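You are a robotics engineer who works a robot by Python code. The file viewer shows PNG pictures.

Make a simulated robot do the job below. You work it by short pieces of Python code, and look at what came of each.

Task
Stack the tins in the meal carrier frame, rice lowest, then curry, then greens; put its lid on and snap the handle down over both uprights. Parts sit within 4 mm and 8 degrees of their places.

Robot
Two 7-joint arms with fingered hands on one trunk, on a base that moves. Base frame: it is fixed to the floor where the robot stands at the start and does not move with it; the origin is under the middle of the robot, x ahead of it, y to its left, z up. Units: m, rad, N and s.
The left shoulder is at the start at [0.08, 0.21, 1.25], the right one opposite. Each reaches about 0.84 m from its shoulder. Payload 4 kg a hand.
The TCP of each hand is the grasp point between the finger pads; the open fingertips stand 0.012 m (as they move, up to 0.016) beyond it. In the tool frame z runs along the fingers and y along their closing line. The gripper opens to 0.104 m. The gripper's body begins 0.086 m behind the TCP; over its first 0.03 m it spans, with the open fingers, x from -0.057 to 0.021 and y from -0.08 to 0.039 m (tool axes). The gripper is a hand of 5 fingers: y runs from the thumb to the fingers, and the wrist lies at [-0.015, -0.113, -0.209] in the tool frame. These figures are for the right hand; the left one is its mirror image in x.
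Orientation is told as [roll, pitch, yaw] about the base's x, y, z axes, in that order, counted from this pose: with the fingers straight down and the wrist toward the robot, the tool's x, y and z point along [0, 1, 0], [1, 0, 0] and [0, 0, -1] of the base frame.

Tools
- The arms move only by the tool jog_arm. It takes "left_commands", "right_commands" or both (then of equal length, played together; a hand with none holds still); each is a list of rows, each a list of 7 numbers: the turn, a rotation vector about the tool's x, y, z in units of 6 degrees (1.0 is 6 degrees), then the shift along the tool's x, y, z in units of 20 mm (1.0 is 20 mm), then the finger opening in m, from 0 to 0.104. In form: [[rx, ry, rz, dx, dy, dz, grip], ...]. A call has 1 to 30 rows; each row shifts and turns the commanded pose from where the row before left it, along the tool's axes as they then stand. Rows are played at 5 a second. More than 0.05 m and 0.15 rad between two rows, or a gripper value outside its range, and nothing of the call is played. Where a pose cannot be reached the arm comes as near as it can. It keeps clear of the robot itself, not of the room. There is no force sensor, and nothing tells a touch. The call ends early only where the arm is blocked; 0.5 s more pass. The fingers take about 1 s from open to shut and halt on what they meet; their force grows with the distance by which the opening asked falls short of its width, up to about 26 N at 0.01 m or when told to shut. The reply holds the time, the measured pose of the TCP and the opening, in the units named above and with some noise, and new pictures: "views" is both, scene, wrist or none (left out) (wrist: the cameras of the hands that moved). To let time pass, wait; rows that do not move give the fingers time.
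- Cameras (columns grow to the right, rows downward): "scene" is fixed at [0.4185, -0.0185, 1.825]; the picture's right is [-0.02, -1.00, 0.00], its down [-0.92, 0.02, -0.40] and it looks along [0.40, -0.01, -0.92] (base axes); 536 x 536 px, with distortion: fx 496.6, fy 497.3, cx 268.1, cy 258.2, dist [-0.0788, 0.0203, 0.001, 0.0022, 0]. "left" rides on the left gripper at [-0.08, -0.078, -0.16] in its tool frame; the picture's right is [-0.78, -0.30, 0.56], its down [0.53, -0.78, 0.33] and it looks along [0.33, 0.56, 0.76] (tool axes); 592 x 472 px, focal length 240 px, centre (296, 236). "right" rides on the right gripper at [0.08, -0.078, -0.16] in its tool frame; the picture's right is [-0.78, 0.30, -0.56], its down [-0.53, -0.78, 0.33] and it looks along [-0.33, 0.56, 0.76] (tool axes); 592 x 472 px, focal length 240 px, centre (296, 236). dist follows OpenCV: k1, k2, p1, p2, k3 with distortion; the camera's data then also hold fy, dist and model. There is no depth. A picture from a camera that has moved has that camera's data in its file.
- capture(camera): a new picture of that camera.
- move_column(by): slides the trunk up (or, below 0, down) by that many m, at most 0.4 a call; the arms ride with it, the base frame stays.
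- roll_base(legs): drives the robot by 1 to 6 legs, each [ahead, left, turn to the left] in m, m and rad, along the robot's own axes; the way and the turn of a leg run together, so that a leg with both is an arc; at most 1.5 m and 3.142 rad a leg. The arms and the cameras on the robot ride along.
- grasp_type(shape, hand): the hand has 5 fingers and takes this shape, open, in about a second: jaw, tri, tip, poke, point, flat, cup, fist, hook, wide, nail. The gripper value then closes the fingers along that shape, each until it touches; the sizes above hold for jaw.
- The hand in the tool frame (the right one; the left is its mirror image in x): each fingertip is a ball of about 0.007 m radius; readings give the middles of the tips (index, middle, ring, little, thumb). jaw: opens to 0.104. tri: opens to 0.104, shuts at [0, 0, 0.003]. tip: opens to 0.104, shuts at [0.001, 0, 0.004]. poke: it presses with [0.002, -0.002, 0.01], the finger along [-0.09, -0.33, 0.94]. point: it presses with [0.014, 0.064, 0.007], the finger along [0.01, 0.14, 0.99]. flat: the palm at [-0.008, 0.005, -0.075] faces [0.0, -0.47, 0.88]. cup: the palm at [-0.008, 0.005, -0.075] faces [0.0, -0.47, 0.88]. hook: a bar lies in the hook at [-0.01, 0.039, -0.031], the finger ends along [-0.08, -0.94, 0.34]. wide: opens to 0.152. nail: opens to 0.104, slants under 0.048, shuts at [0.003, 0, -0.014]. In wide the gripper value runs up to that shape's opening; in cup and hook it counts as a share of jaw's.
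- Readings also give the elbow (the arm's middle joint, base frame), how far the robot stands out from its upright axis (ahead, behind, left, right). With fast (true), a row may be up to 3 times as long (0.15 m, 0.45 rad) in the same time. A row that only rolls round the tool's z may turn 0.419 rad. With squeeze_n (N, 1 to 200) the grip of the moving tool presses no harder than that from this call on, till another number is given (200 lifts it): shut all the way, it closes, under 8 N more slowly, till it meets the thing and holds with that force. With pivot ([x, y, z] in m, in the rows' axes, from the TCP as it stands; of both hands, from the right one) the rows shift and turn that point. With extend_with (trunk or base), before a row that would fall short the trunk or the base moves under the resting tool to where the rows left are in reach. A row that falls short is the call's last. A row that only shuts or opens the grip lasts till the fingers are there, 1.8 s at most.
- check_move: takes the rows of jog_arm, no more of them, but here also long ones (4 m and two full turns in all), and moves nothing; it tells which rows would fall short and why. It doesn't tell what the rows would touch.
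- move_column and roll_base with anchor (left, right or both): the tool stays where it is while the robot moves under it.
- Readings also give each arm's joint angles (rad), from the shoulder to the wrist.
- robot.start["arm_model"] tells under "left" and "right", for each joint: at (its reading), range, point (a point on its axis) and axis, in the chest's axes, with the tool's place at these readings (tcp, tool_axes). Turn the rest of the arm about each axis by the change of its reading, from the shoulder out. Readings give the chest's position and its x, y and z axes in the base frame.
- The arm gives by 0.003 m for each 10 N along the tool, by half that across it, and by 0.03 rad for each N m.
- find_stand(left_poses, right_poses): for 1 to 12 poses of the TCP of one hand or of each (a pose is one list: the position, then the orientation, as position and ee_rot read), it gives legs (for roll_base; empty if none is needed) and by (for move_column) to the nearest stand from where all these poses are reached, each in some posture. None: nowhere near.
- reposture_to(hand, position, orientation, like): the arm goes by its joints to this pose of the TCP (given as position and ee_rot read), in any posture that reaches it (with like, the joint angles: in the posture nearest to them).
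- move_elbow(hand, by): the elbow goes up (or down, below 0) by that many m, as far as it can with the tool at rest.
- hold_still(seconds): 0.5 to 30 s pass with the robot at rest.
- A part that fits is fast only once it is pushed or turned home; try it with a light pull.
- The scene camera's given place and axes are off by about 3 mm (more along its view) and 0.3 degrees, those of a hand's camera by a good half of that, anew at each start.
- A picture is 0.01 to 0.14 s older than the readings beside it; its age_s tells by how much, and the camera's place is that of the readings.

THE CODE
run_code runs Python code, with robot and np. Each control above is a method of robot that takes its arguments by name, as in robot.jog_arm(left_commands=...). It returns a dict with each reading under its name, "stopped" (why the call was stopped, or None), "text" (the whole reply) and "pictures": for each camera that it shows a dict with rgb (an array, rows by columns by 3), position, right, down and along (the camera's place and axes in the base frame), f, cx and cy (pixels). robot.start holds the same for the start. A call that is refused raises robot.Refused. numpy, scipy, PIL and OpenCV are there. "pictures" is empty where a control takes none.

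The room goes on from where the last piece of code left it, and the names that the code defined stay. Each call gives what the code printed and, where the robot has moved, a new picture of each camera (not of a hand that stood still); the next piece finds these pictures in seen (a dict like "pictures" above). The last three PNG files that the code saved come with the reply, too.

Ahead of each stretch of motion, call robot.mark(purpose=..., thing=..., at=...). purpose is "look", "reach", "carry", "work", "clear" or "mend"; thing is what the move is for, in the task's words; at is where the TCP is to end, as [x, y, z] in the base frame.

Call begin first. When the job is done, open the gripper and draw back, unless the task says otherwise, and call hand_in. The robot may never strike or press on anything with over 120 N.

Request:
begin()

```text
The code runs in /workdir/runs/start0.
clock: 0.0
left_position: [0.545, 0.2316, 1.1715]
left_ee_rot: [-0.001, 0.002, 0.0]
left_finger_gap: 0.1039
left_shape: jaw
left_fingertips: [[-0.0066, 0.0575, 0.0036], [0.0116, 0.0584, 0.0037], [0.0282, 0.0601, 0.0], [0.0428, 0.0567, -0.0196], [-0.0004, -0.059, 0.002]]
left_joint angles: [0.459, 1.171, -0.454, 1.669, 0.546, -2.016, 0.311]
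left_elbow: [0.3175, 0.3378, 1.1169]
right_position: [0.5425, -0.2836, 1.1441]
right_ee_rot: [0.0, 0.001, 0.0]
right_finger_gap: 0.104
right_shape: jaw
right_fingertips: [[0.0059, 0.0578, 0.0034], [-0.0111, 0.0589, 0.0037], [-0.0284, 0.0587, 0.0004], [-0.0431, 0.0578, -0.0187], [0.0005, -0.0589, 0.0014]]
right_joint angles: [0.508, 1.054, -0.333, 1.677, 0.476, -1.984, 0.113]
right_elbow: [0.2995, -0.3403, 1.0863]
trunk travel left (down, up): [-0.625, 0.215]
robot x, y, heading: [0.0012, -0.0012, 0.003]
stands out: [0.621, 0.27, 0.405, 0.401]
chest position: [0.0036, -0.0001, 1.2499]
chest axes: [[1.0, 0.0, -0.003], [0.0, 1.0, 0.0001], [0.003, -0.0001, 1.0]]
at 0 s; pictures: scene, right, left
```

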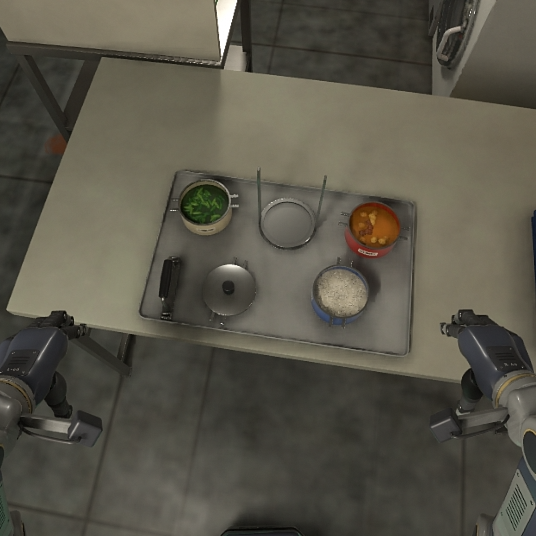

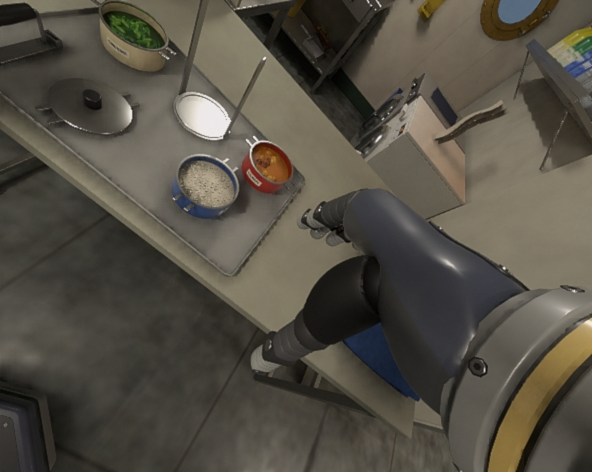

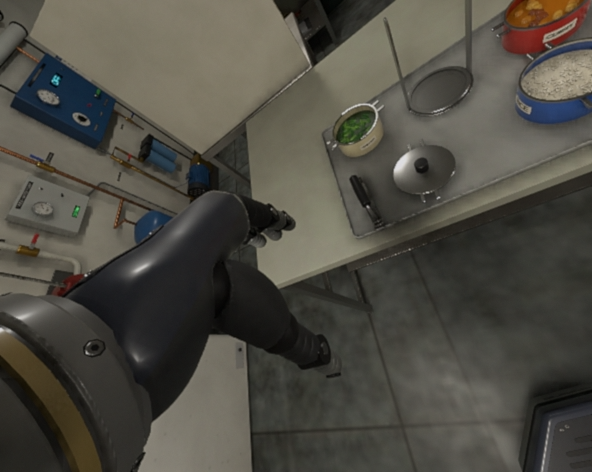

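```python
import cv2, os
from PIL import Image
st=robot.start
print(st.keys())
for k,p in st['pictures'].items():
    print(k,{a:b for a,b in p.items() if a!='rgb'},p['rgb'].shape)
print(st['arm_model'])
print(st['text'])
def crop(p,x0,y0,x1,y1,s,name):
    im=p['rgb'][y0:y1,x0:x1]
    im=cv2.resize(im,None,fx=s,fy=s,interpolation=cv2.INTER_CUBIC)
    Image.fromarray(im).save(name)
P0=st['pictures']
crop(P0['scene'],130,150,430,370,4,'a.png')
crop(P0['right'],0,0,320,280,4,'b.png')
crop(P0['left'],310,0,592,250,4,'c.png')
```

```text
dict_keys(['stopped', 'text', 'clock', 'left_position', 'left_ee_rot', 'left_finger_gap', 'left_shape', 'left_fingertips', 'left_joint angles', 'left_elbow', 'right_position', 'right_ee_rot', 'right_finger_gap', 'right_shape', 'right_fingertips', 'right_joint angles', 'right_elbow', 'trunk travel left (down, up)', 'robot x, y, heading', 'stands out', 'chest position', 'chest axes', 'pictures', 'arm_model'])
scene {'position': array([ 0.4185, -0.0185,  1.825 ]), 'right': array([-0.0233, -0.9997,  0.    ]), 'down': array([-0.9182,  0.0214, -0.3956]), 'along': array([ 0.3955, -0.0092, -0.9184]), 'f': 496.6, 'cx': 268.1, 'cy': 258.2, 'fy': 497.3, 'dist': array([-0.0788,  0.0203,  0.001 ,  0.0022,  0.    ]), 'model': 'radial', 'age_s': 0.034} (536, 536, 3)
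right {'position': array([ 0.4648, -0.2036,  1.3047]), 'right': array([ 0.296 , -0.777 ,  0.5556]), 'down': array([-0.7774, -0.534 , -0.3325]), 'along': array([ 0.555 , -0.3336, -0.762 ]), 'f': 239.5, 'cx': 296.0, 'cy': 236.0, 'age_s': 0.044} (472, 592, 3)
left {'position': array([0.468 , 0.1526, 1.3303]), 'right': array([-0.2976, -0.7744, -0.5584]), 'down': array([-0.7757,  0.537 , -0.3314]), 'along': array([ 0.5564,  0.3346, -0.7606]), 'f': 239.5, 'cx': 296.0, 'cy': 236.0, 'age_s': 0.047} (472, 592, 3)
{'left': {'at': [0.45885, 1.17024, -0.45379, 1.66836, 0.54716, -2.01568, 0.31119], 'range': [[-1.8675, 1.8675], [-1.15192, 2.16421], [-2.56563, 2.56563], [0.03491, 2.56563], [-2.86234, 2.86234], [-2.00713, 2.00713], [-3.00197, 3.00197]], 'point': [[0.076, 0.2101, 0.0703], [0.0762, 0.2101, 0.0003], [0.1506, 0.2468, -0.0346], [0.3141, 0.3372, -0.1325], [0.3373, 0.303, -0.0436], [0.4235, 0.2466, 0.1325], [0.466, 0.2466, 0.0768]], 'axis': [[-0.003, 0.0001, 1.0], [0.4429, -0.8966, 0.0014], [-0.8268, -0.4078, 0.3874], [0.246, -0.8816, -0.4029], [-0.4229, 0.2764, -0.863], [-0.2436, -0.952, -0.1855], [-0.6058, 0.0, 0.7956]], 'slides': [False, False, False, False, False, False, False], 'tcp': [0.5381, 0.2316, -0.0762], 'tool_axes': [[0.0, 1.0, 0.0], [1.0, 0.0, 0.005], [0.005, 0.0, -1.0]]}, 'right': {'at': [0.50859, 1.0547, -0.33301, 1.67674, 0.47578, -1.98444, 0.11275], 'range': [[-1.8675, 1.8675], [-1.15192, 2.16421], [-2.56563, 2.56563], [0.03491, 2.56563], [-2.86234, 2.86234], [-2.00713, 2.00713], [-3.00197, 3.00197]], 'point': [[0.076, -0.2099, 0.0704], [0.0762, -0.2099, 0.0004], [0.1447, -0.248, -0.0439], [0.2933, -0.3381, -0.1635], [0.323, -0.3199, -0.0718], [0.421, -0.2989, 0.1059], [0.4634, -0.299, 0.0502]], 'axis': [[0.003, -0.0001, -1.0], [-0.487, -0.8734, -0.0014], [0.7611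, -0.4236, -0.4912], [-0.3202, -0.904, 0.2835], [0.4804, 0.103, 0.871], [0.0893, -0.9937, 0.0682], [0.6058, -0.0002, -0.7956]], 'slides': [False, False, False, False, False, False, False], 'tcp': [0.5356, -0.284, -0.1028], 'tool_axes': [[0.0003, 1.0, 0.0], [1.0, -0.0003, 0.005], [0.005, 0.0, -1.0]]}}
clock: 0.0
left_position: [0.545, 0.2316, 1.1715]
left_ee_rot: [-0.001, 0.002, 0.0]
left_finger_gap: 0.1039
left_shape: jaw
left_fingertips: [[-0.0066, 0.0575, 0.0036], [0.0116, 0.0584, 0.0037], [0.0282, 0.0601, 0.0], [0.0428, 0.0567, -0.0196], [-0.0004, -0.059, 0.002]]
left_joint angles: [0.459, 1.171, -0.454, 1.669, 0.546, -2.016, 0.311]
left_elbow: [0.3175, 0.3378, 1.1169]
right_position: [0.5425, -0.2836, 1.1441]
right_ee_rot: [0.0, 0.001, 0.0]
right_finger_gap: 0.104
right_shape: jaw
right_fingertips: [[0.0059, 0.0578, 0.0034], [-0.0111, 0.0589, 0.0037], [-0.0284, 0.0587, 0.0004], [-0.0431, 0.0578, -0.0187], [0.0005, -0.0589, 0.0014]]
right_joint angles: [0.508, 1.054, -0.333, 1.677, 0.476, -1.984, 0.113]
right_elbow: [0.2995, -0.3403, 1.0863]
trunk travel left (down, up): [-0.625, 0.215]
robot x, y, heading: [0.0012, -0.0012, 0.003]
stands out: [0.621, 0.27, 0.405, 0.401]
chest position: [0.0036, -0.0001, 1.2499]
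chest axes: [[1.0, 0.0, -0.003], [0.0, 1.0, 0.0001], [0.003, -0.0001, 1.0]]
at 0 s; pictures: a.png, b.png, c.png
```

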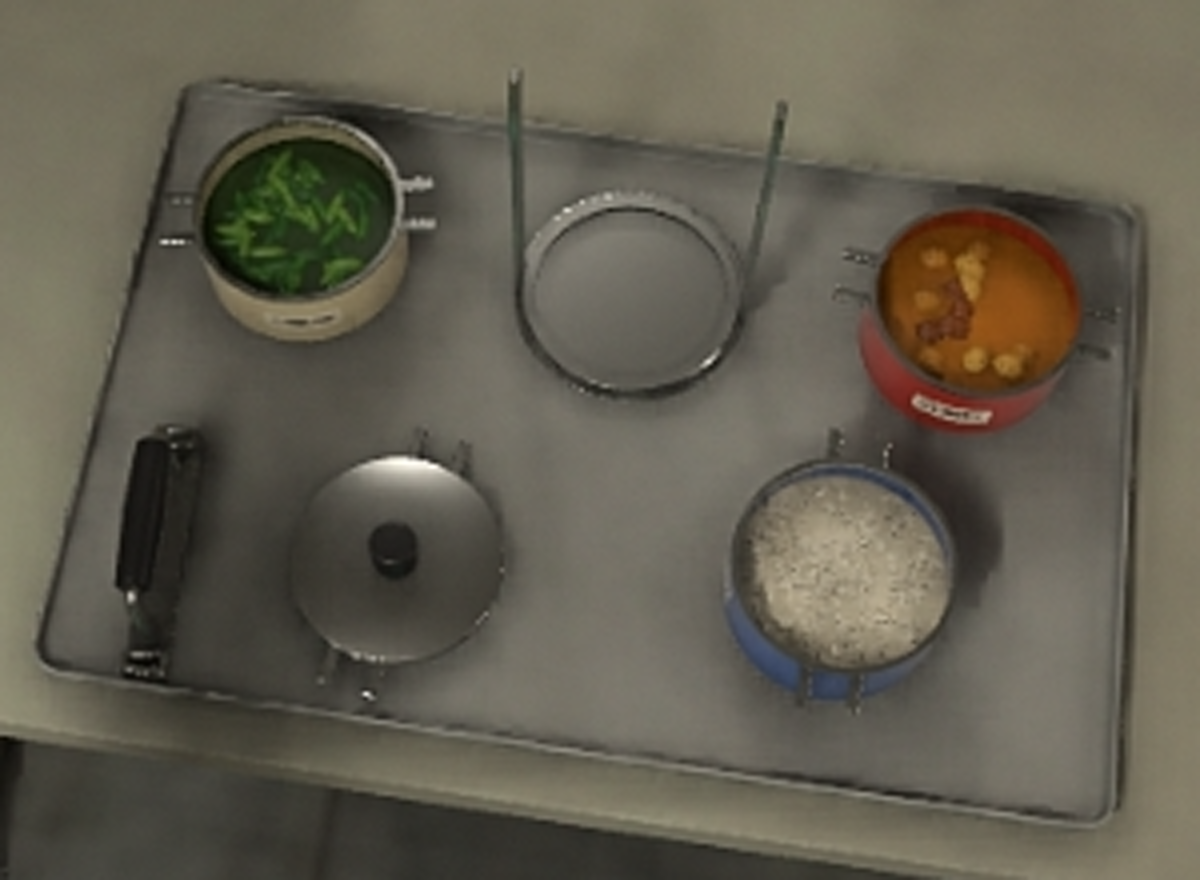

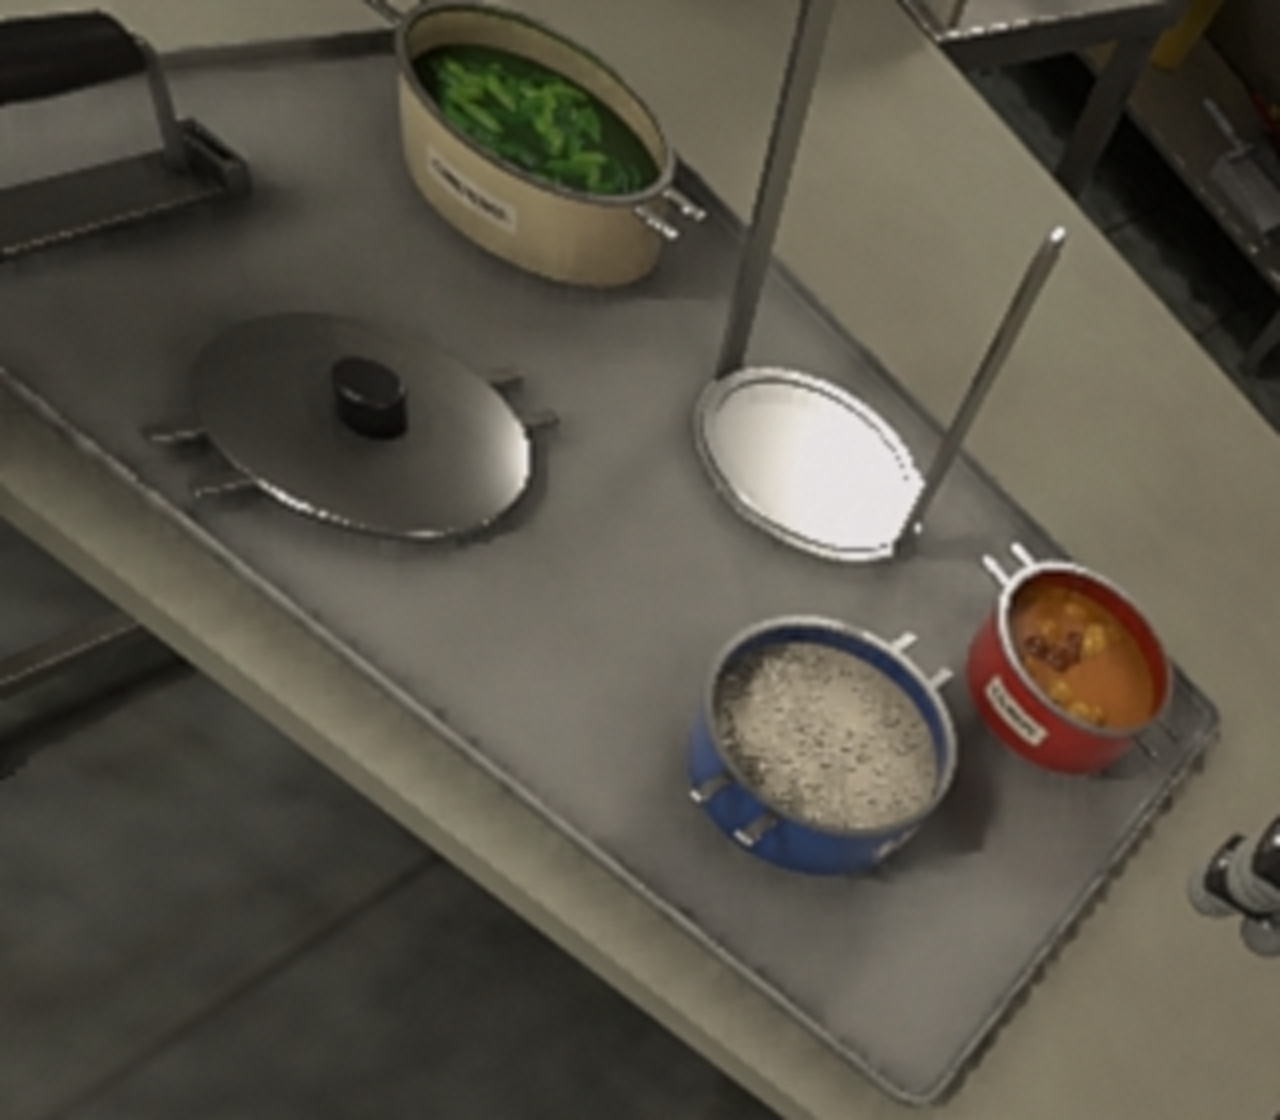

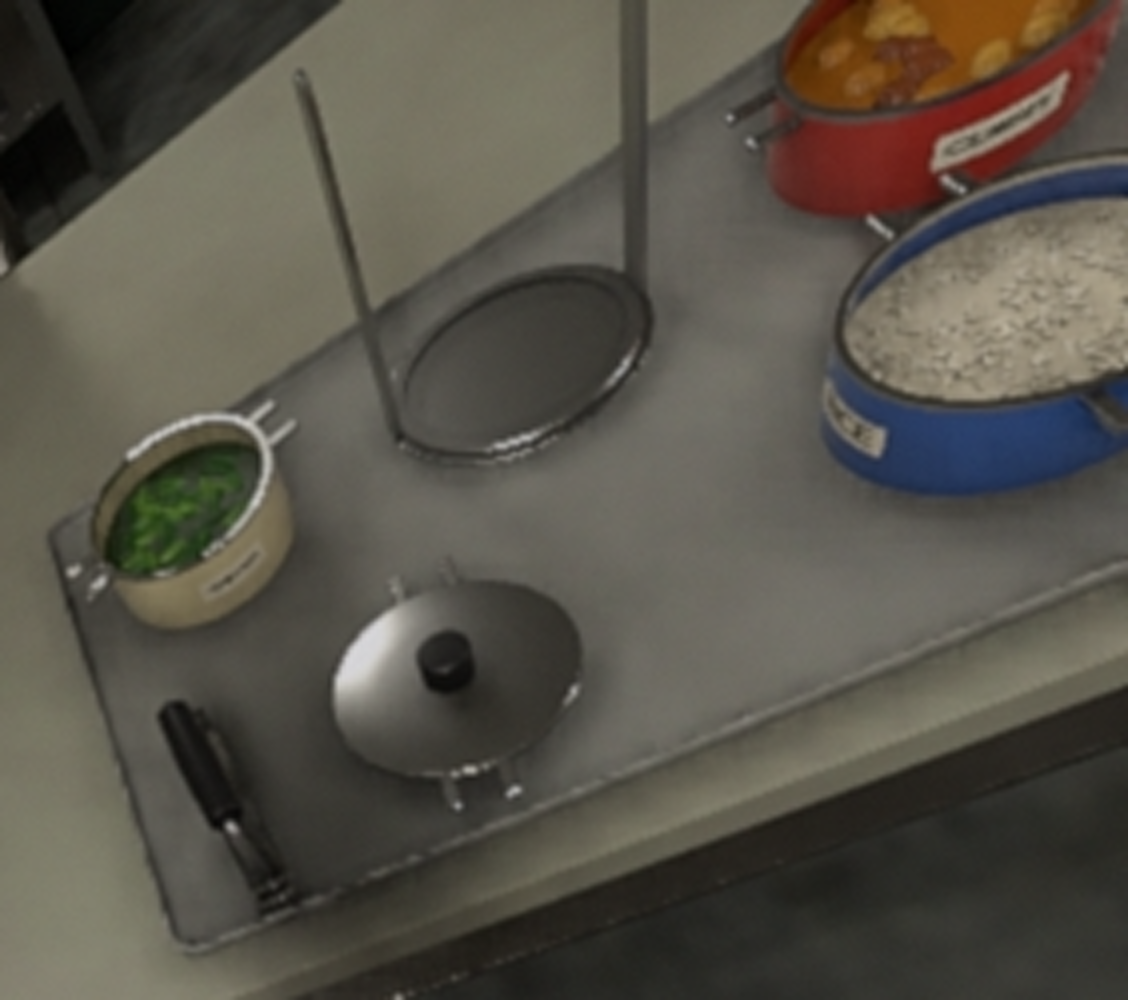

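```python
from scipy.spatial.transform import Rotation as Rot
from scipy.optimize import least_squares
np.set_printoptions(precision=4,suppress=True,linewidth=160)
def avgcap(cam,n=6):
    ps=[robot.capture(camera=cam)['pictures'][cam] for _ in range(n)]
    p=dict(ps[0]); p['rgb']=np.clip(np.mean([q['rgb'].astype(float) for q in ps],0)+.5,0,255).astype(np.uint8)
    for k in ['position','right','down','along']: p[k]=np.mean([q[k] for q in ps],0)
    return p
def KD(p):
    K=np.array([[p['f'],0,p['cx']],[0,p.get('fy',p['f']),p['cy']],[0,0,1.]])
    return K,np.array(p.get('dist',np.zeros(5)),float)
def Rc(p):
    R=np.array([p['right'],p['down'],p['along']]);u,s,v=np.linalg.svd(R);return u@v
def proj(p,X):
    X=np.atleast_2d(np.array(X,float));K,D=KD(p)
    c=(X-p['position'])@Rc(p).T
    x=c[:,0]/c[:,2];y=c[:,1]/c[:,2];r2=x*x+y*y
    k=1+D[0]*r2+D[1]*r2*r2
    xd=x*k+2*D[2]*x*y+D[3]*(r2+2*x*x);yd=y*k+D[2]*(r2+2*y*y)+2*D[3]*x*y
    return np.c_[K[0,0]*xd+K[0,2],K[1,1]*yd+K[1,2]]
def ray(p,uv):
    K,D=KD(p);n=cv2.undistortPoints(np.array([[uv]],float),K,D)[0,0]
    d=Rc(p).T@np.r_[n,1];return d/np.linalg.norm(d)
def onz(p,uv,z):
    d=ray(p,uv);return p['position']+d*(z-p['position'][2])/d[2]
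def tri(obs):
    A=np.zeros((3,3));b=np.zeros(3)
    for p,uv in obs:
        d=ray(p,uv);M=np.eye(3)-np.outer(d,d);A+=M;b+=M@p['position']
    X=np.linalg.solve(A,b)
    r=least_squares(lambda X:np.concatenate([proj(p,X)[0]-uv for p,uv in obs]),X)
    return r.x,r.fun.round(1)
S0=avgcap('scene',10);R0=avgcap('right',10);L0=avgcap('left',10)
def un(x0,y0,s): return lambda u,v:np.array([x0+(u+.5)/s-.5,y0+(v+.5)/s-.5])
a=un(130,150,4);b=un(0,0,4);c=un(310,0,4)
F={'upL top':[(S0,a(516,73)),(L0,c(301,73))],
'upR top':[(S0,a(782,105)),(R0,b(1058,234))],
'knob':[(S0,a(392,545)),(R0,b(368,383)),(L0,c(446,654))],
'tray nl':[(S0,a(42,662)),(L0,c(186,946))],
'tray nr':[(S0,a(1110,820)),(R0,b(922,1102))],
'tray fr':[(S0,a(1140,210)),(R0,b(1218,715))],
'tray fl':[(S0,a(190,85)),(L0,c(52,532))],
'g lug1':[(S0,a(433,183)),(R0,b(703,213)),(L0,c(272,403))],
'g lug2':[(S0,a(436,223)),(R0,b(676,234)),(L0,c(294,424))],
'c lug1':[(S0,a(843,254)),(R0,b(1016,547)),(L0,c(729,119))],
'c lug2':[(S0,a(835,292)),(R0,b(987,559)),(L0,c(750,143))],
'r lug1':[(S0,a(836,431)),(R0,b(912,636)),(L0,c(870,218))],
'r lug2':[(S0,a(889,444)),(R0,b(947,673)),(L0,c(945,181))],
'r lug3':[(S0,a(805,706)),(R0,b(696,796))],
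'r lug4':[(S0,a(856,711)),(R0,b(742,838))],
'l lug1':[(S0,a(423,430)),(R0,b(521,380)),(L0,c(394,580))],
'l lug2':[(S0,a(466,442)),(R0,b(555,418)),(L0,c(446,560))],
'l lug3':[(S0,a(323,683)),(R0,b(147,434)),(L0,c(458,807))],
'l lug4':[(S0,a(368,695)),(R0,b(195,491)),(L0,c(515,792))],
}
for k,v in F.items(): print(k,*tri(v))
crop(S0,150,160,290,330,8,'a.png');crop(S0,280,160,420,330,8,'b.png');crop(R0,0,0,160,140,8,'c.png')
print(robot.capture(camera='scene')['text'])
```

```text
upL top [ 0.9155 -0.0163  1.0741] [ 1.8  1.3 -1.9 -0.1]
upR top [ 0.9052 -0.1346  1.0659] [ 1.3 -0.7 -1.3 -0.1]
knob [0.7601 0.0485 0.8973] [ 2.8 -0.1 -1.1  0.3 -1.7 -0. ]
tray nl [0.703  0.2233 0.8933] [ 1.3  0.6 -1.4  0.1]
tray nr [ 0.6217 -0.2965  0.8642] [ 0.6 -0.4 -0.7  0. ]
tray fr [ 0.9569 -0.3552  0.8708] [-0.1  0.   0.1  0. ]
tray fl [1.0444 0.1691 0.8775] [ 1.7  0.6 -2.1  0.4]
g lug1 [0.9566 0.0278 0.9154] [ 2.4 -0.3 -1.2  0.  -1.3  0.2]
g lug2 [0.9332 0.027  0.9136] [ 2.1 -0.2 -1.   0.  -1.2  0.2]
c lug1 [ 0.907  -0.1859  0.9162] [ 2.9  0.4 -1.8 -0.6 -1.1 -0.2]
c lug2 [ 0.8839 -0.1786  0.918 ] [ 2.4  0.5 -1.2 -0.6 -0.9 -0.1]
r lug1 [ 0.8088 -0.1723  0.9153] [ 1.9 -0.1 -1.3 -0.3 -0.5 -0.1]
r lug2 [ 0.8031 -0.1964  0.9133] [ 0.7 -0.6 -1.3  0.4 -0.2 -0.3]
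r lug3 [ 0.6711 -0.1448  0.9114] [ 0.7 -1.  -0.9  0.3]
r lug4 [ 0.6678 -0.1685  0.9089] [ 0.4 -0.5 -0.5  0.1]
l lug1 [0.8341 0.0353 0.8702] [ 2.4 -0.2 -0.6 -0.4 -1.   0.8]
l lug2 [0.824  0.0126 0.8737] [ 2.5  0.3 -0.7 -0.2 -1.5  0.3]
l lug3 [0.6982 0.084  0.875 ] [ 2.8 -1.  -1.1  0.5 -1.4  0.4]
l lug4 [0.6904 0.0617 0.8731] [ 2.8 -0.1 -0.7 -0.  -1.4  0.4]
taken
at 0 s; pictures: a.png, b.png, c.png
```

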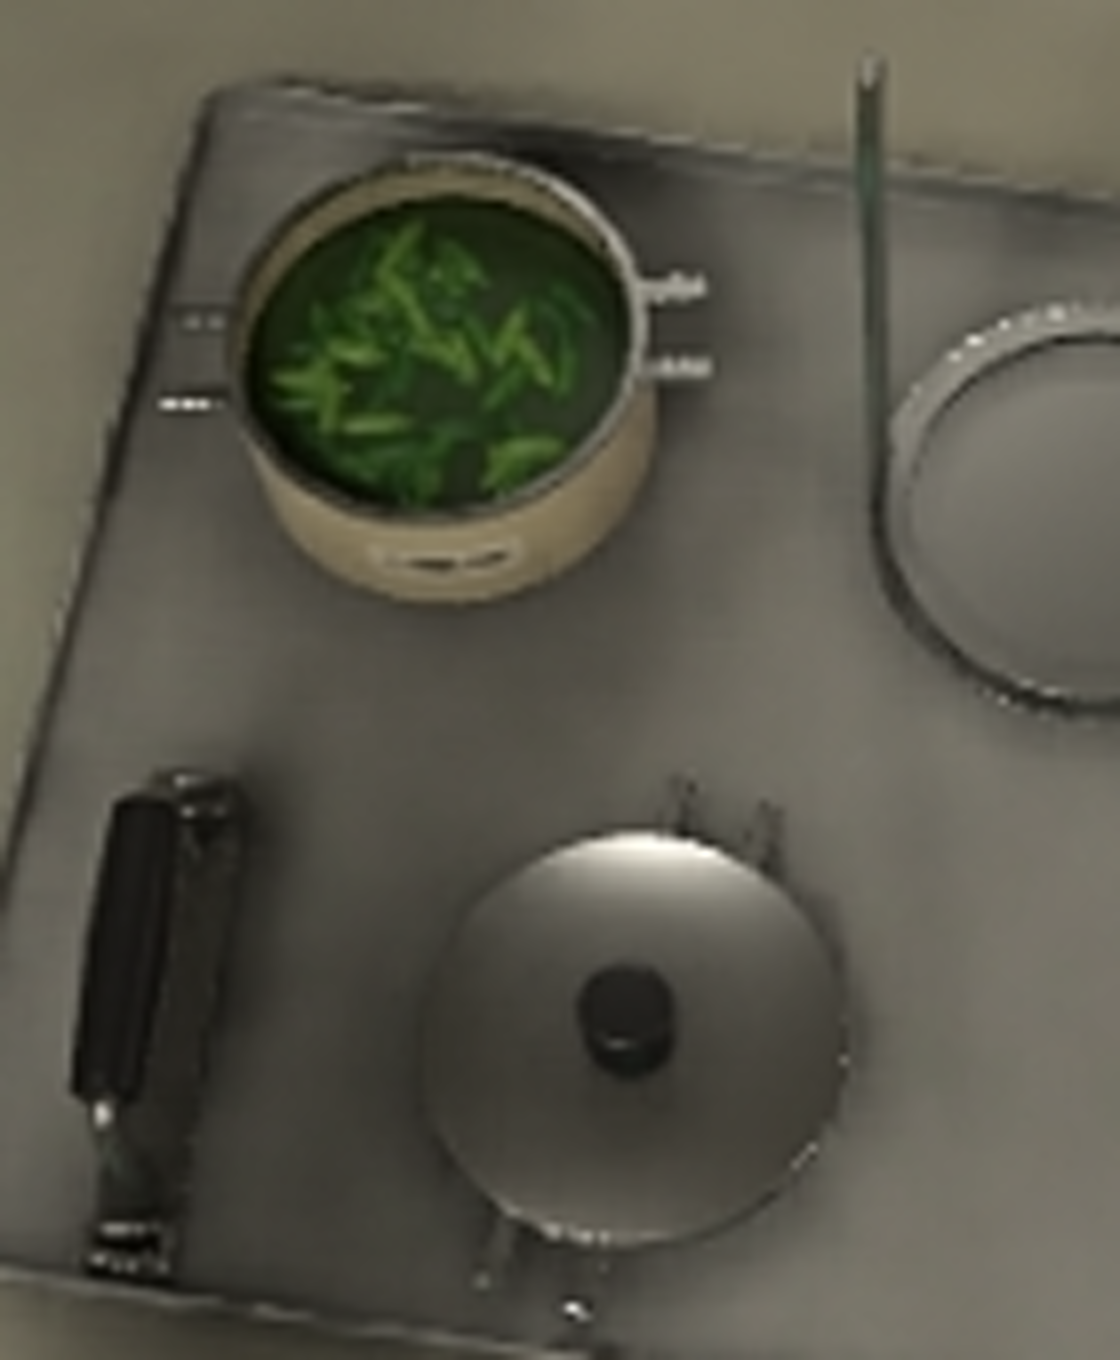

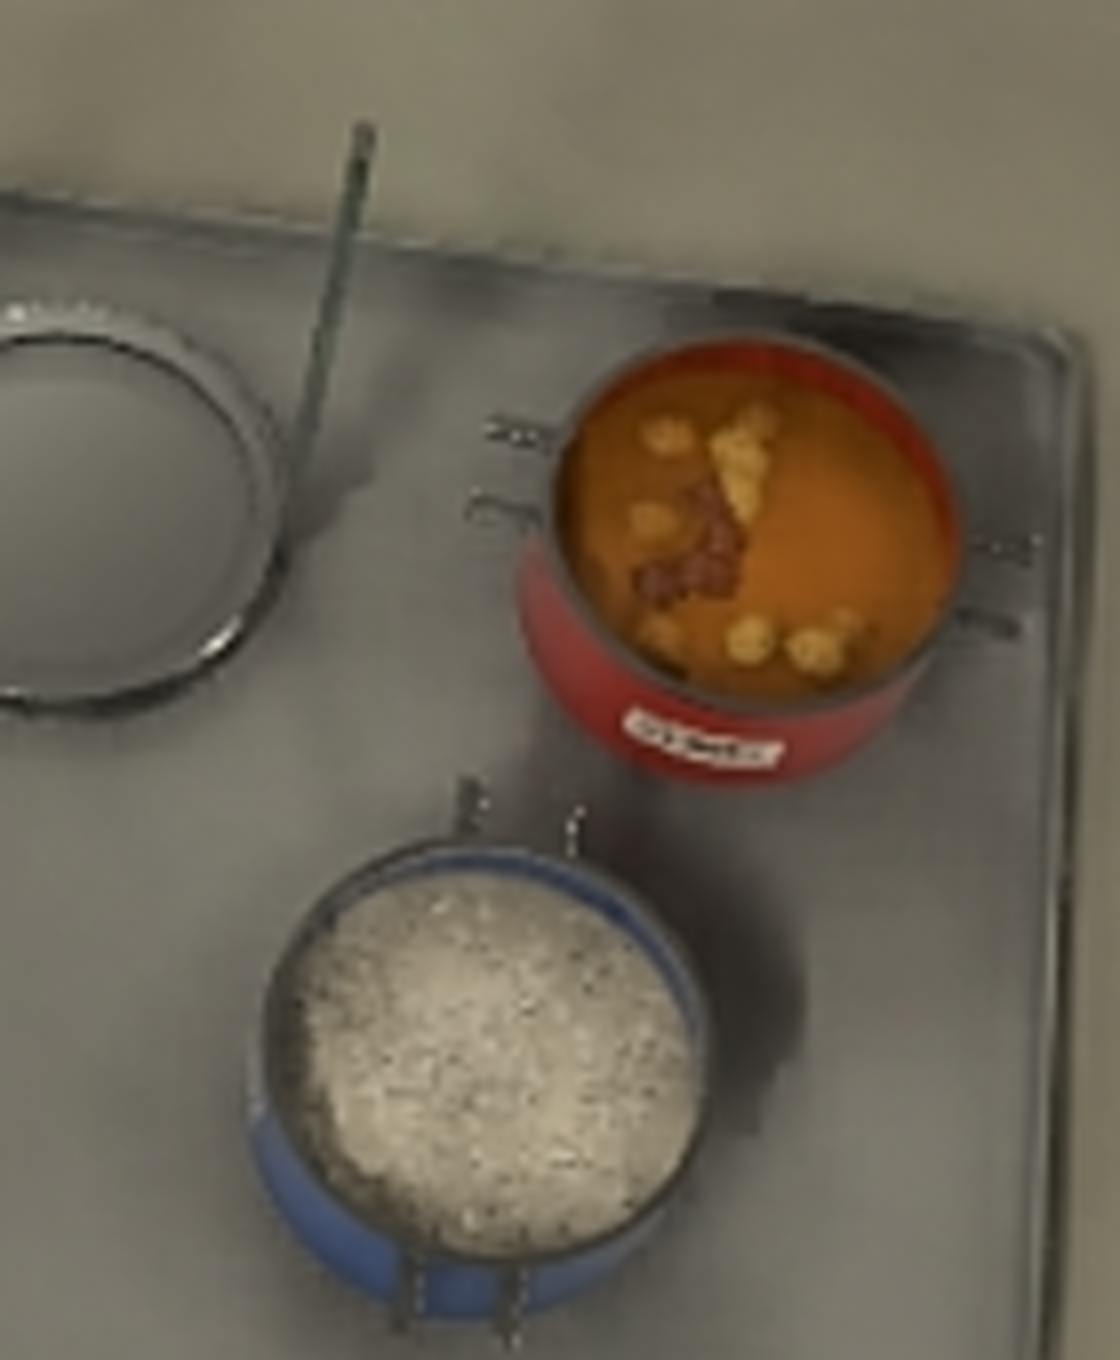

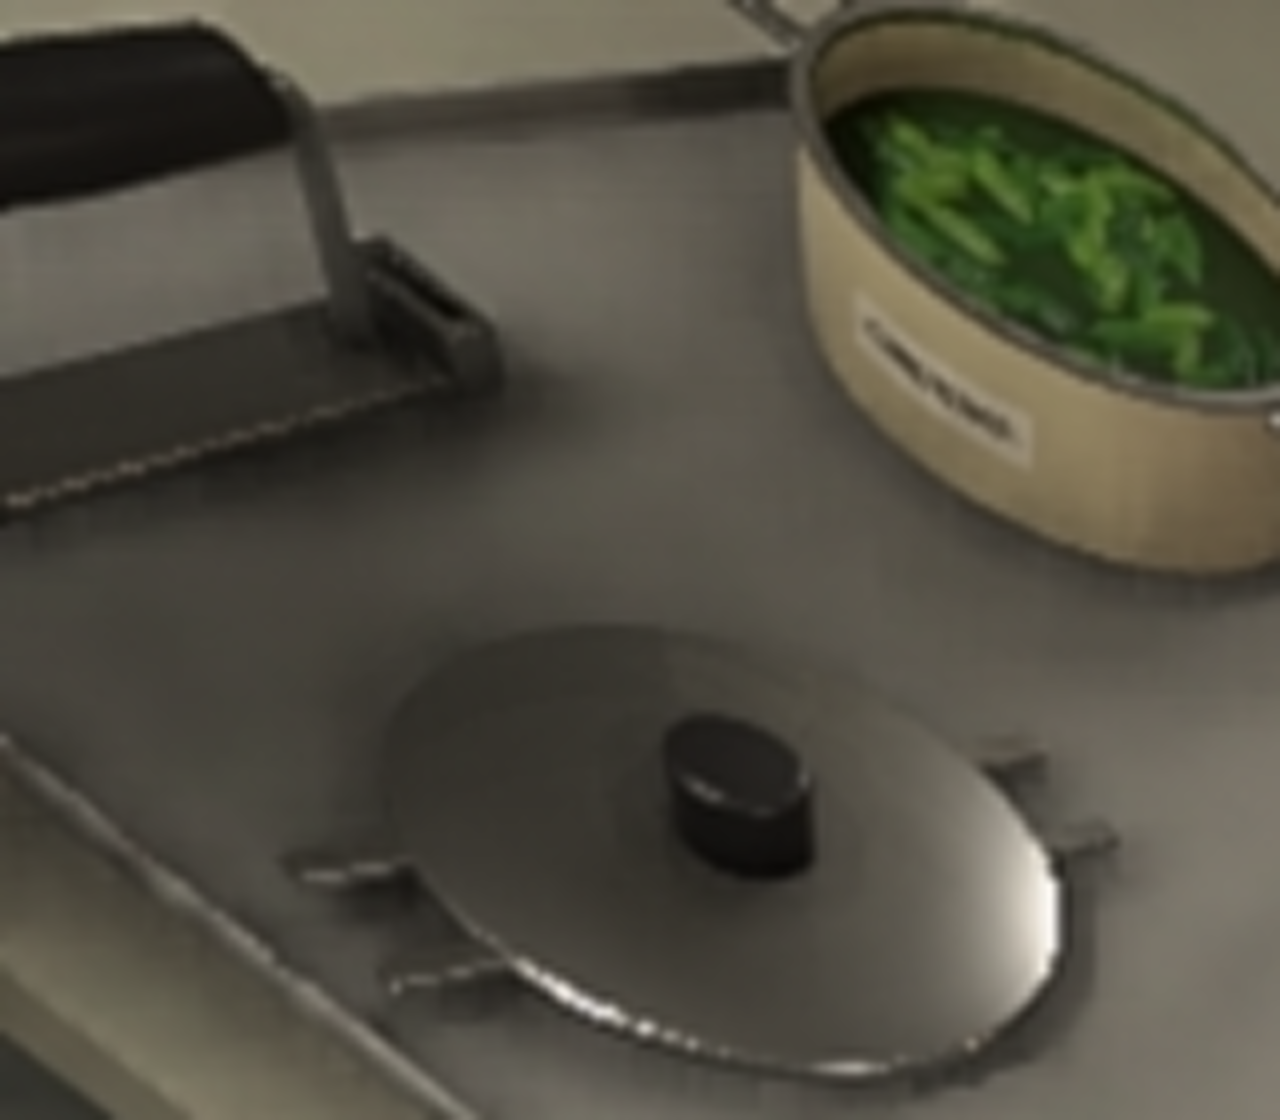

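```python
for uv in [(8,310),(200,343),(300,360),(455,383),(102,58),(530,108)]: print('table',onz(S0,uv,0.862))
for z in (0.2,0.3,0.4): print('base front',onz(S0,(260,529),z))
print(tri([(S0,np.array([300.,531])),(R0,np.array([45.,400]))]))
print(tri([(S0,np.array([222.,533])),(L0,np.array([535.,400]))]))
RB=np.array([[0,1,0],[1,0,0],[0,0,-1.]]).T
def Rt(rpy): return Rot.from_euler('xyz',rpy).as_matrix()@RB
AM=st['arm_model']
def fk(h,q,allp=False):
    m=AM[h];R=np.eye(3);t=np.zeros(3);pts=[]
    for i in range(7):
        p=np.array(m['point'][i]);ax=np.array(m['axis'][i]);ax=ax/np.linalg.norm(ax)
        pts.append(R@p+t)
        Ri=Rot.from_rotvec(ax*(q[i]-m['at'][i])).as_matrix()
        t=t+R@(p-Ri@p);R=R@Ri
    P=R@np.array(m['tcp'])+t;A=R@np.array(m['tool_axes']).T
    return (P,A,np.array(pts)) if allp else (P,A)
def ik(h,P,A,q0=None,w=0.002):
    m=AM[h];rg=np.array(m['range']);q0=np.clip(np.array(m['at'] if q0 is None else q0),rg[:,0]+.011,rg[:,1]-.011)
    def f(q):
        p,a=fk(h,q);return np.r_[p-P,0.2*Rot.from_matrix(a@A.T).as_rotvec(),w*(q-q0)]
    r=least_squares(f,q0,bounds=(rg[:,0]+.01,rg[:,1]-.01))
    return r.x,np.linalg.norm(r.fun[:6])
d=np.radians
RP=[[0.738,-0.17,0.9,0,0,d(78)],[0.738,-0.17,1.0,0,0,d(78)],[0.905,-0.075,1.12,0,0,d(-5)],[0.905,-0.075,0.9,0,0,d(-5)],[0.875,-0.25,0.9,0,0,d(-17)],[0.875,-0.25,1.12,0,0,d(-17)]]
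LP=[[0.94,0.1,0.9,0,0,d(2)],[0.94,0.1,1.12,0,0,d(2)],[0.905,-0.075,1.12,0,0,d(-5)],[0.905,-0.075,1.0,0,0,d(-5)],[0.76,0.048,0.885,0,0,d(0)],[0.905,-0.075,1.11,0,0,d(-75)],[0.77,0.165,0.9,0,0,d(-98)],[0.905,-0.075,1.14,0,0,d(-5)]]
print(robot.find_stand(left_poses=LP,right_poses=RP))
for bx,by,bz in [(0.28,-0.05,1.25),(0.33,-0.05,1.25),(0.33,-0.05,1.35),(0.33,-0.05,1.42)]:
    print(bx,by,bz)
    for h,PP in(('right',RP),('left',LP)):
        for p in PP:
            q,e=ik(h,np.array(p[:3])-[bx,by,bz],Rt(p[3:]));print(' ',h,q.round(2),round(e,4))
```

```text
table [0.7296 0.5131 0.862 ]
table [0.6544 0.1106 0.862 ]
table [ 0.6165 -0.0851  0.862 ]
table [ 0.5633 -0.3821  0.862 ]
table [1.4159 0.3959 0.862 ]
table [ 1.2269 -0.6917  0.862 ]
base front [0.2547 0.0101 0.2   ]
base front [0.2648 0.0084 0.3   ]
base front [0.2749 0.0066 0.4   ]
(array([ 0.2327, -0.1138,  0.0466]), array([-0.5, -0.7,  0.2,  0.9]))
(array([0.2551, 0.1135, 0.1815]), array([ 3.4, -4.2, -1.8,  5.4]))
{'stopped': None, 'text': 'legs: [[0.375, 0.0, 0.0]]\nby: 0.0', 'legs': [[0.375, 0.0, 0.0]], 'by': 0.0, 'pictures': {}}
0.28 -0.05 1.25
  right [ 0.45  0.48 -0.53  1.56  0.86 -1.7  -1.07] 0.0
  right [ 0.4   0.68 -0.46  1.66  0.98 -1.89 -0.85] 0.0
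  right [-0.1   1.22 -0.54  1.18  0.19 -1.74  0.63] 0.0
  right [-0.06  0.8  -0.63  1.1   0.03 -1.29  0.74] 0.0
  right [ 0.31  0.59 -0.57  1.41 -0.02 -1.36  0.56] 0.0
  right [ 0.25  1.08 -0.47  1.49  0.18 -1.89  0.53] 0.0
  left [ 0.24  0.82 -0.68  1.09  0.23 -1.17  0.42] 0.0
  left [ 0.2   1.23 -0.57  1.17  0.4  -1.63  0.4 ] 0.0
  left [-0.12  1.28 -0.65  1.1   0.35 -1.64  0.6 ] 0.0
  left [-0.09  1.03 -0.71  1.12  0.25 -1.43  0.64] 0.0
  left [ 0.37  0.27 -0.81  1.79 -0.09 -1.4   0.47] 0.0001
  left [-0.1   1.37 -0.38  0.68  0.92 -1.6  -0.83] 0.0001
  left [ 0.55  0.74 -0.53  1.16  1.03 -1.88 -1.57] 0.0001
  left [-0.13  1.33 -0.64  1.07  0.37 -1.67  0.59] 0.0
0.33 -0.05 1.25
  right [ 0.52  0.32 -0.54  1.75  0.81 -1.77 -1.08] 0.0
  right [ 0.46  0.56 -0.48  1.86  0.99 -1.96 -0.79] 0.0
  right [-0.08  1.14 -0.56  1.41  0.18 -1.89  0.68] 0.0
  right [-0.01  0.67 -0.69  1.33 -0.03 -1.39  0.77] 0.0
  right [ 0.37  0.43 -0.59  1.62 -0.08 -1.43  0.53] 0.0
  right [ 0.4   1.07 -0.64  1.7   0.33 -2.    0.67] 0.0
  left [ 0.33  0.68 -0.72  1.34  0.17 -1.27  0.44] 0.0
  left [ 0.25  1.14 -0.58  1.42  0.39 -1.77  0.45] 0.0
  left [-0.1   1.21 -0.67  1.33  0.34 -1.78  0.67] 0.0
  left [-0.05  0.94 -0.76  1.36  0.22 -1.56  0.71] 0.0
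  left [ 0.29  0.06 -0.7   1.95 -0.21 -1.41  0.39] 0.0001
  left [-0.04  1.24 -0.44  1.02  0.97 -1.68 -0.65] 0.0
  left [ 0.67  0.6  -0.59  1.39  1.03 -1.95 -1.52] 0.0001
  left [-0.11  1.26 -0.65  1.31  0.36 -1.81  0.66] 0.0
0.33 -0.05 1.35
  right [ 0.51  0.18 -0.5   1.54  0.72 -1.55 -1.33] 0.0001
  right [ 0.52  0.32 -0.54  1.75  0.81 -1.77 -1.08] 0.0
  right [-0.04  0.9  -0.63  1.44  0.09 -1.69  0.72] 0.0
  right [-0.04  0.57 -0.7   1.11 -0.11 -1.11  0.85] 0.0
  right [ 0.36  0.31 -0.57  1.41 -0.17 -1.11  0.57] 0.0001
  right [ 0.33  0.72 -0.55  1.73  0.06 -1.79  0.54] 0.0
  left [ 0.3   0.57 -0.73  1.12  0.1  -0.98  0.45] 0.0
  left [ 0.3   0.9  -0.66  1.45  0.29 -1.57  0.45] 0.0
  left [-0.06  0.98 -0.74  1.36  0.24 -1.6   0.7 ] 0.0
  left [-0.03  0.76 -0.81  1.25  0.11 -1.31  0.74] 0.0
  left [ 0.24 -0.08 -0.58  1.71 -0.28 -1.04  0.39] 0.0001
  left [-0.    1.04 -0.51  1.05  0.93 -1.52 -0.75] 0.0
  left [ 0.67  0.5  -0.62  1.18  0.92 -1.74 -1.74] 0.0001
  left [-0.06  1.02 -0.73  1.36  0.26 -1.64  0.7 ] 0.0
0.33 -0.05 1.42
  right [ 0.49  0.16 -0.49  1.32  0.72 -1.37 -1.48] 0.0001
  right [ 0.51  0.21 -0.51  1.61  0.73 -1.62 -1.26] 0.0001
  right [-0.02  0.75 -0.67  1.4   0.02 -1.52  0.75] 0.0
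  right [-0.1   0.56 -0.69  0.88 -0.17 -0.9   0.95] 0.0001
  right [ 0.33  0.29 -0.56  1.19 -0.22 -0.89  0.64] 0.0001
  right [ 0.36  0.54 -0.58  1.69 -0.03 -1.58  0.53] 0.0
  left [ 0.24  0.56 -0.71  0.89  0.06 -0.75  0.5 ] 0.0
  left [ 0.32  0.76 -0.7   1.4   0.22 -1.4   0.44] 0.0
  left [-0.04  0.84 -0.79  1.32  0.16 -1.44  0.72] 0.0
  left [-0.05  0.68 -0.83  1.11  0.05 -1.12  0.78] 0.0
  left [ 0.25 -0.09 -0.58  1.48 -0.32 -0.81  0.46] 0.0001
  left [ 0.    0.93 -0.53  0.99  0.92 -1.39 -0.84] 0.0001
  left [ 0.61  0.49 -0.6   0.95  0.89 -1.57 -1.9 ] 0.0001
  left [-0.04  0.88 -0.78  1.34  0.19 -1.49  0.72] 0.0
at 0 s; pictures: scene
```

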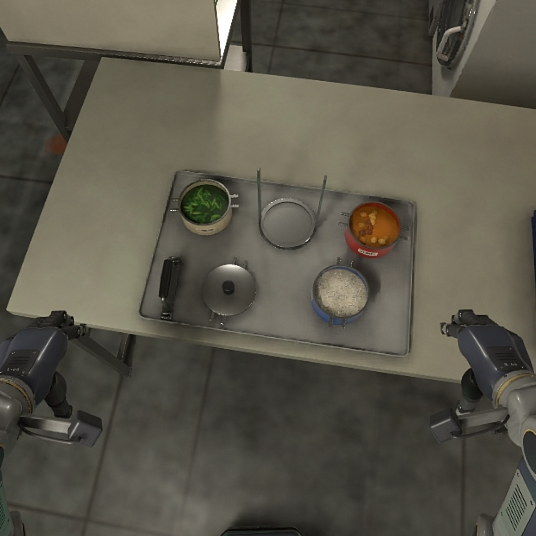

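```python
robot.mark(purpose="reach",thing="rice tin",at=[0.738,-0.17,0.895])
r=robot.move_column(by=0.07)
r=robot.roll_base(legs=[[0.30,-0.04,0]])
print(r['text'])
S1=avgcap('scene',10);R1=avgcap('right',10);L1=avgcap('left',10)
for p in (S1,R1,L1): print({a:b for a,b in p.items() if a!='rgb'})
```

```text
clock: 4.4
left_position: [0.8443, 0.1892, 1.2395]
left_ee_rot: [0.0, 0.004, -0.002]
left_finger_gap: 0.1039
left_shape: jaw
left_fingertips: [[-0.0066, 0.0575, 0.0036], [0.0116, 0.0584, 0.0037], [0.0282, 0.0601, 0.0], [0.0428, 0.0567, -0.0196], [-0.0004, -0.059, 0.002]]
left_joint angles: [0.461, 1.169, -0.456, 1.669, 0.548, -2.016, 0.311]
left_elbow: [0.615, 0.2959, 1.1899]
right_position: [0.84, -0.3266, 1.2137]
right_ee_rot: [-0.001, 0.003, -0.004]
right_finger_gap: 0.104
right_shape: jaw
right_fingertips: [[0.0059, 0.0578, 0.0034], [-0.0111, 0.0589, 0.0037], [-0.0284, 0.0587, 0.0004], [-0.0431, 0.0578, -0.0187], [0.0005, -0.0589, 0.0014]]
right_joint angles: [0.508, 1.054, -0.332, 1.677, 0.475, -1.986, 0.112]
right_elbow: [0.5949, -0.3787, 1.1571]
trunk travel left (down, up): [-0.696, 0.144]
robot x, y, heading: [0.2979, -0.0387, -0.003]
stands out: [0.622, 0.27, 0.405, 0.4]
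chest position: [0.303, -0.0409, 1.3208]
chest axes: [[1.0, -0.0028, -0.0034], [0.0028, 1.0, 0.0001], [0.0034, -0.0001, 1.0]]
{'position': array([ 0.4185, -0.0185,  1.825 ]), 'right': array([-0.0233, -0.9997,  0.    ]), 'down': array([-0.9182,  0.0214, -0.3956]), 'along': array([ 0.3955, -0.0092, -0.9184]), 'f': 496.6, 'cx': 268.1, 'cy': 258.2, 'fy': 497.3, 'dist': array([-0.0788,  0.0203,  0.001 ,  0.0022,  0.    ]), 'model': 'radial', 'age_s': 0.056}
{'position': array([ 0.763 , -0.2451,  1.3751]), 'right': array([ 0.2956, -0.7757,  0.5576]), 'down': array([-0.7788, -0.5337, -0.3297]), 'along': array([ 0.5533, -0.3368, -0.7619]), 'f': 239.5, 'cx': 296.0, 'cy': 236.0, 'age_s': 0.032}
{'position': array([0.7668, 0.1095, 1.4008]), 'right': array([-0.3008, -0.7749, -0.5559]), 'down': array([-0.7757,  0.538 , -0.33  ]), 'along': array([ 0.5548,  0.3319, -0.7629]), 'f': 239.5, 'cx': 296.0, 'cy': 236.0, 'age_s': 0.036}
at 4 s; pictures: scene, right, left
```

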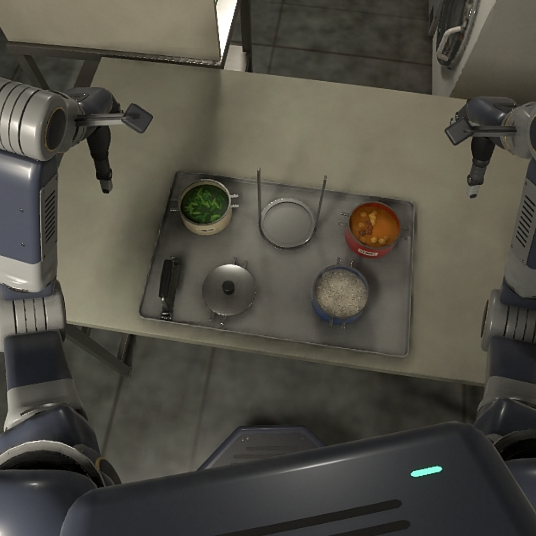

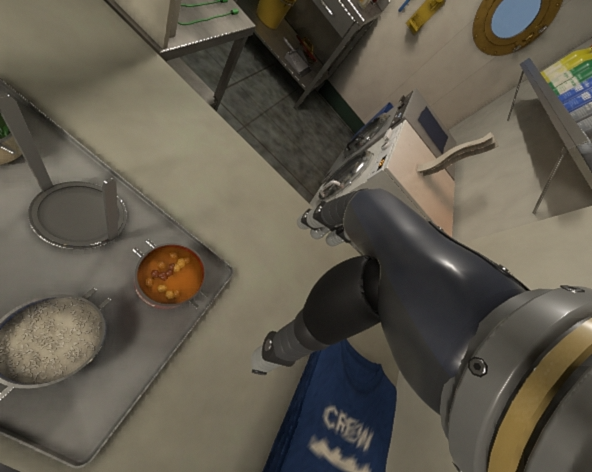

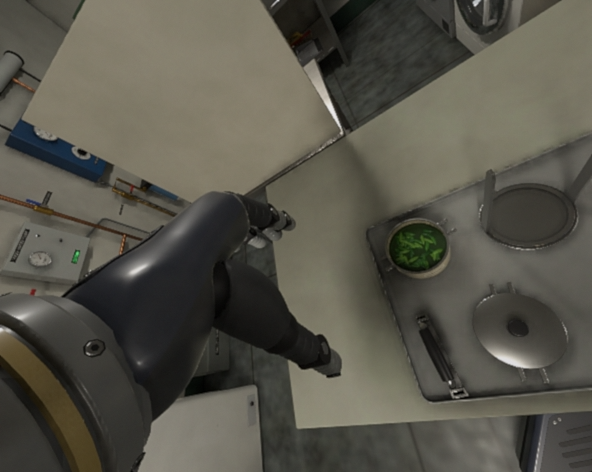

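```python
crop(R1,0,80,150,270,8,'a.png');crop(R1,0,220,240,420,6,'b.png');crop(L1,370,150,592,410,6,'c.png')
```

```text
at 4 s; pictures: a.png, b.png, c.png
```

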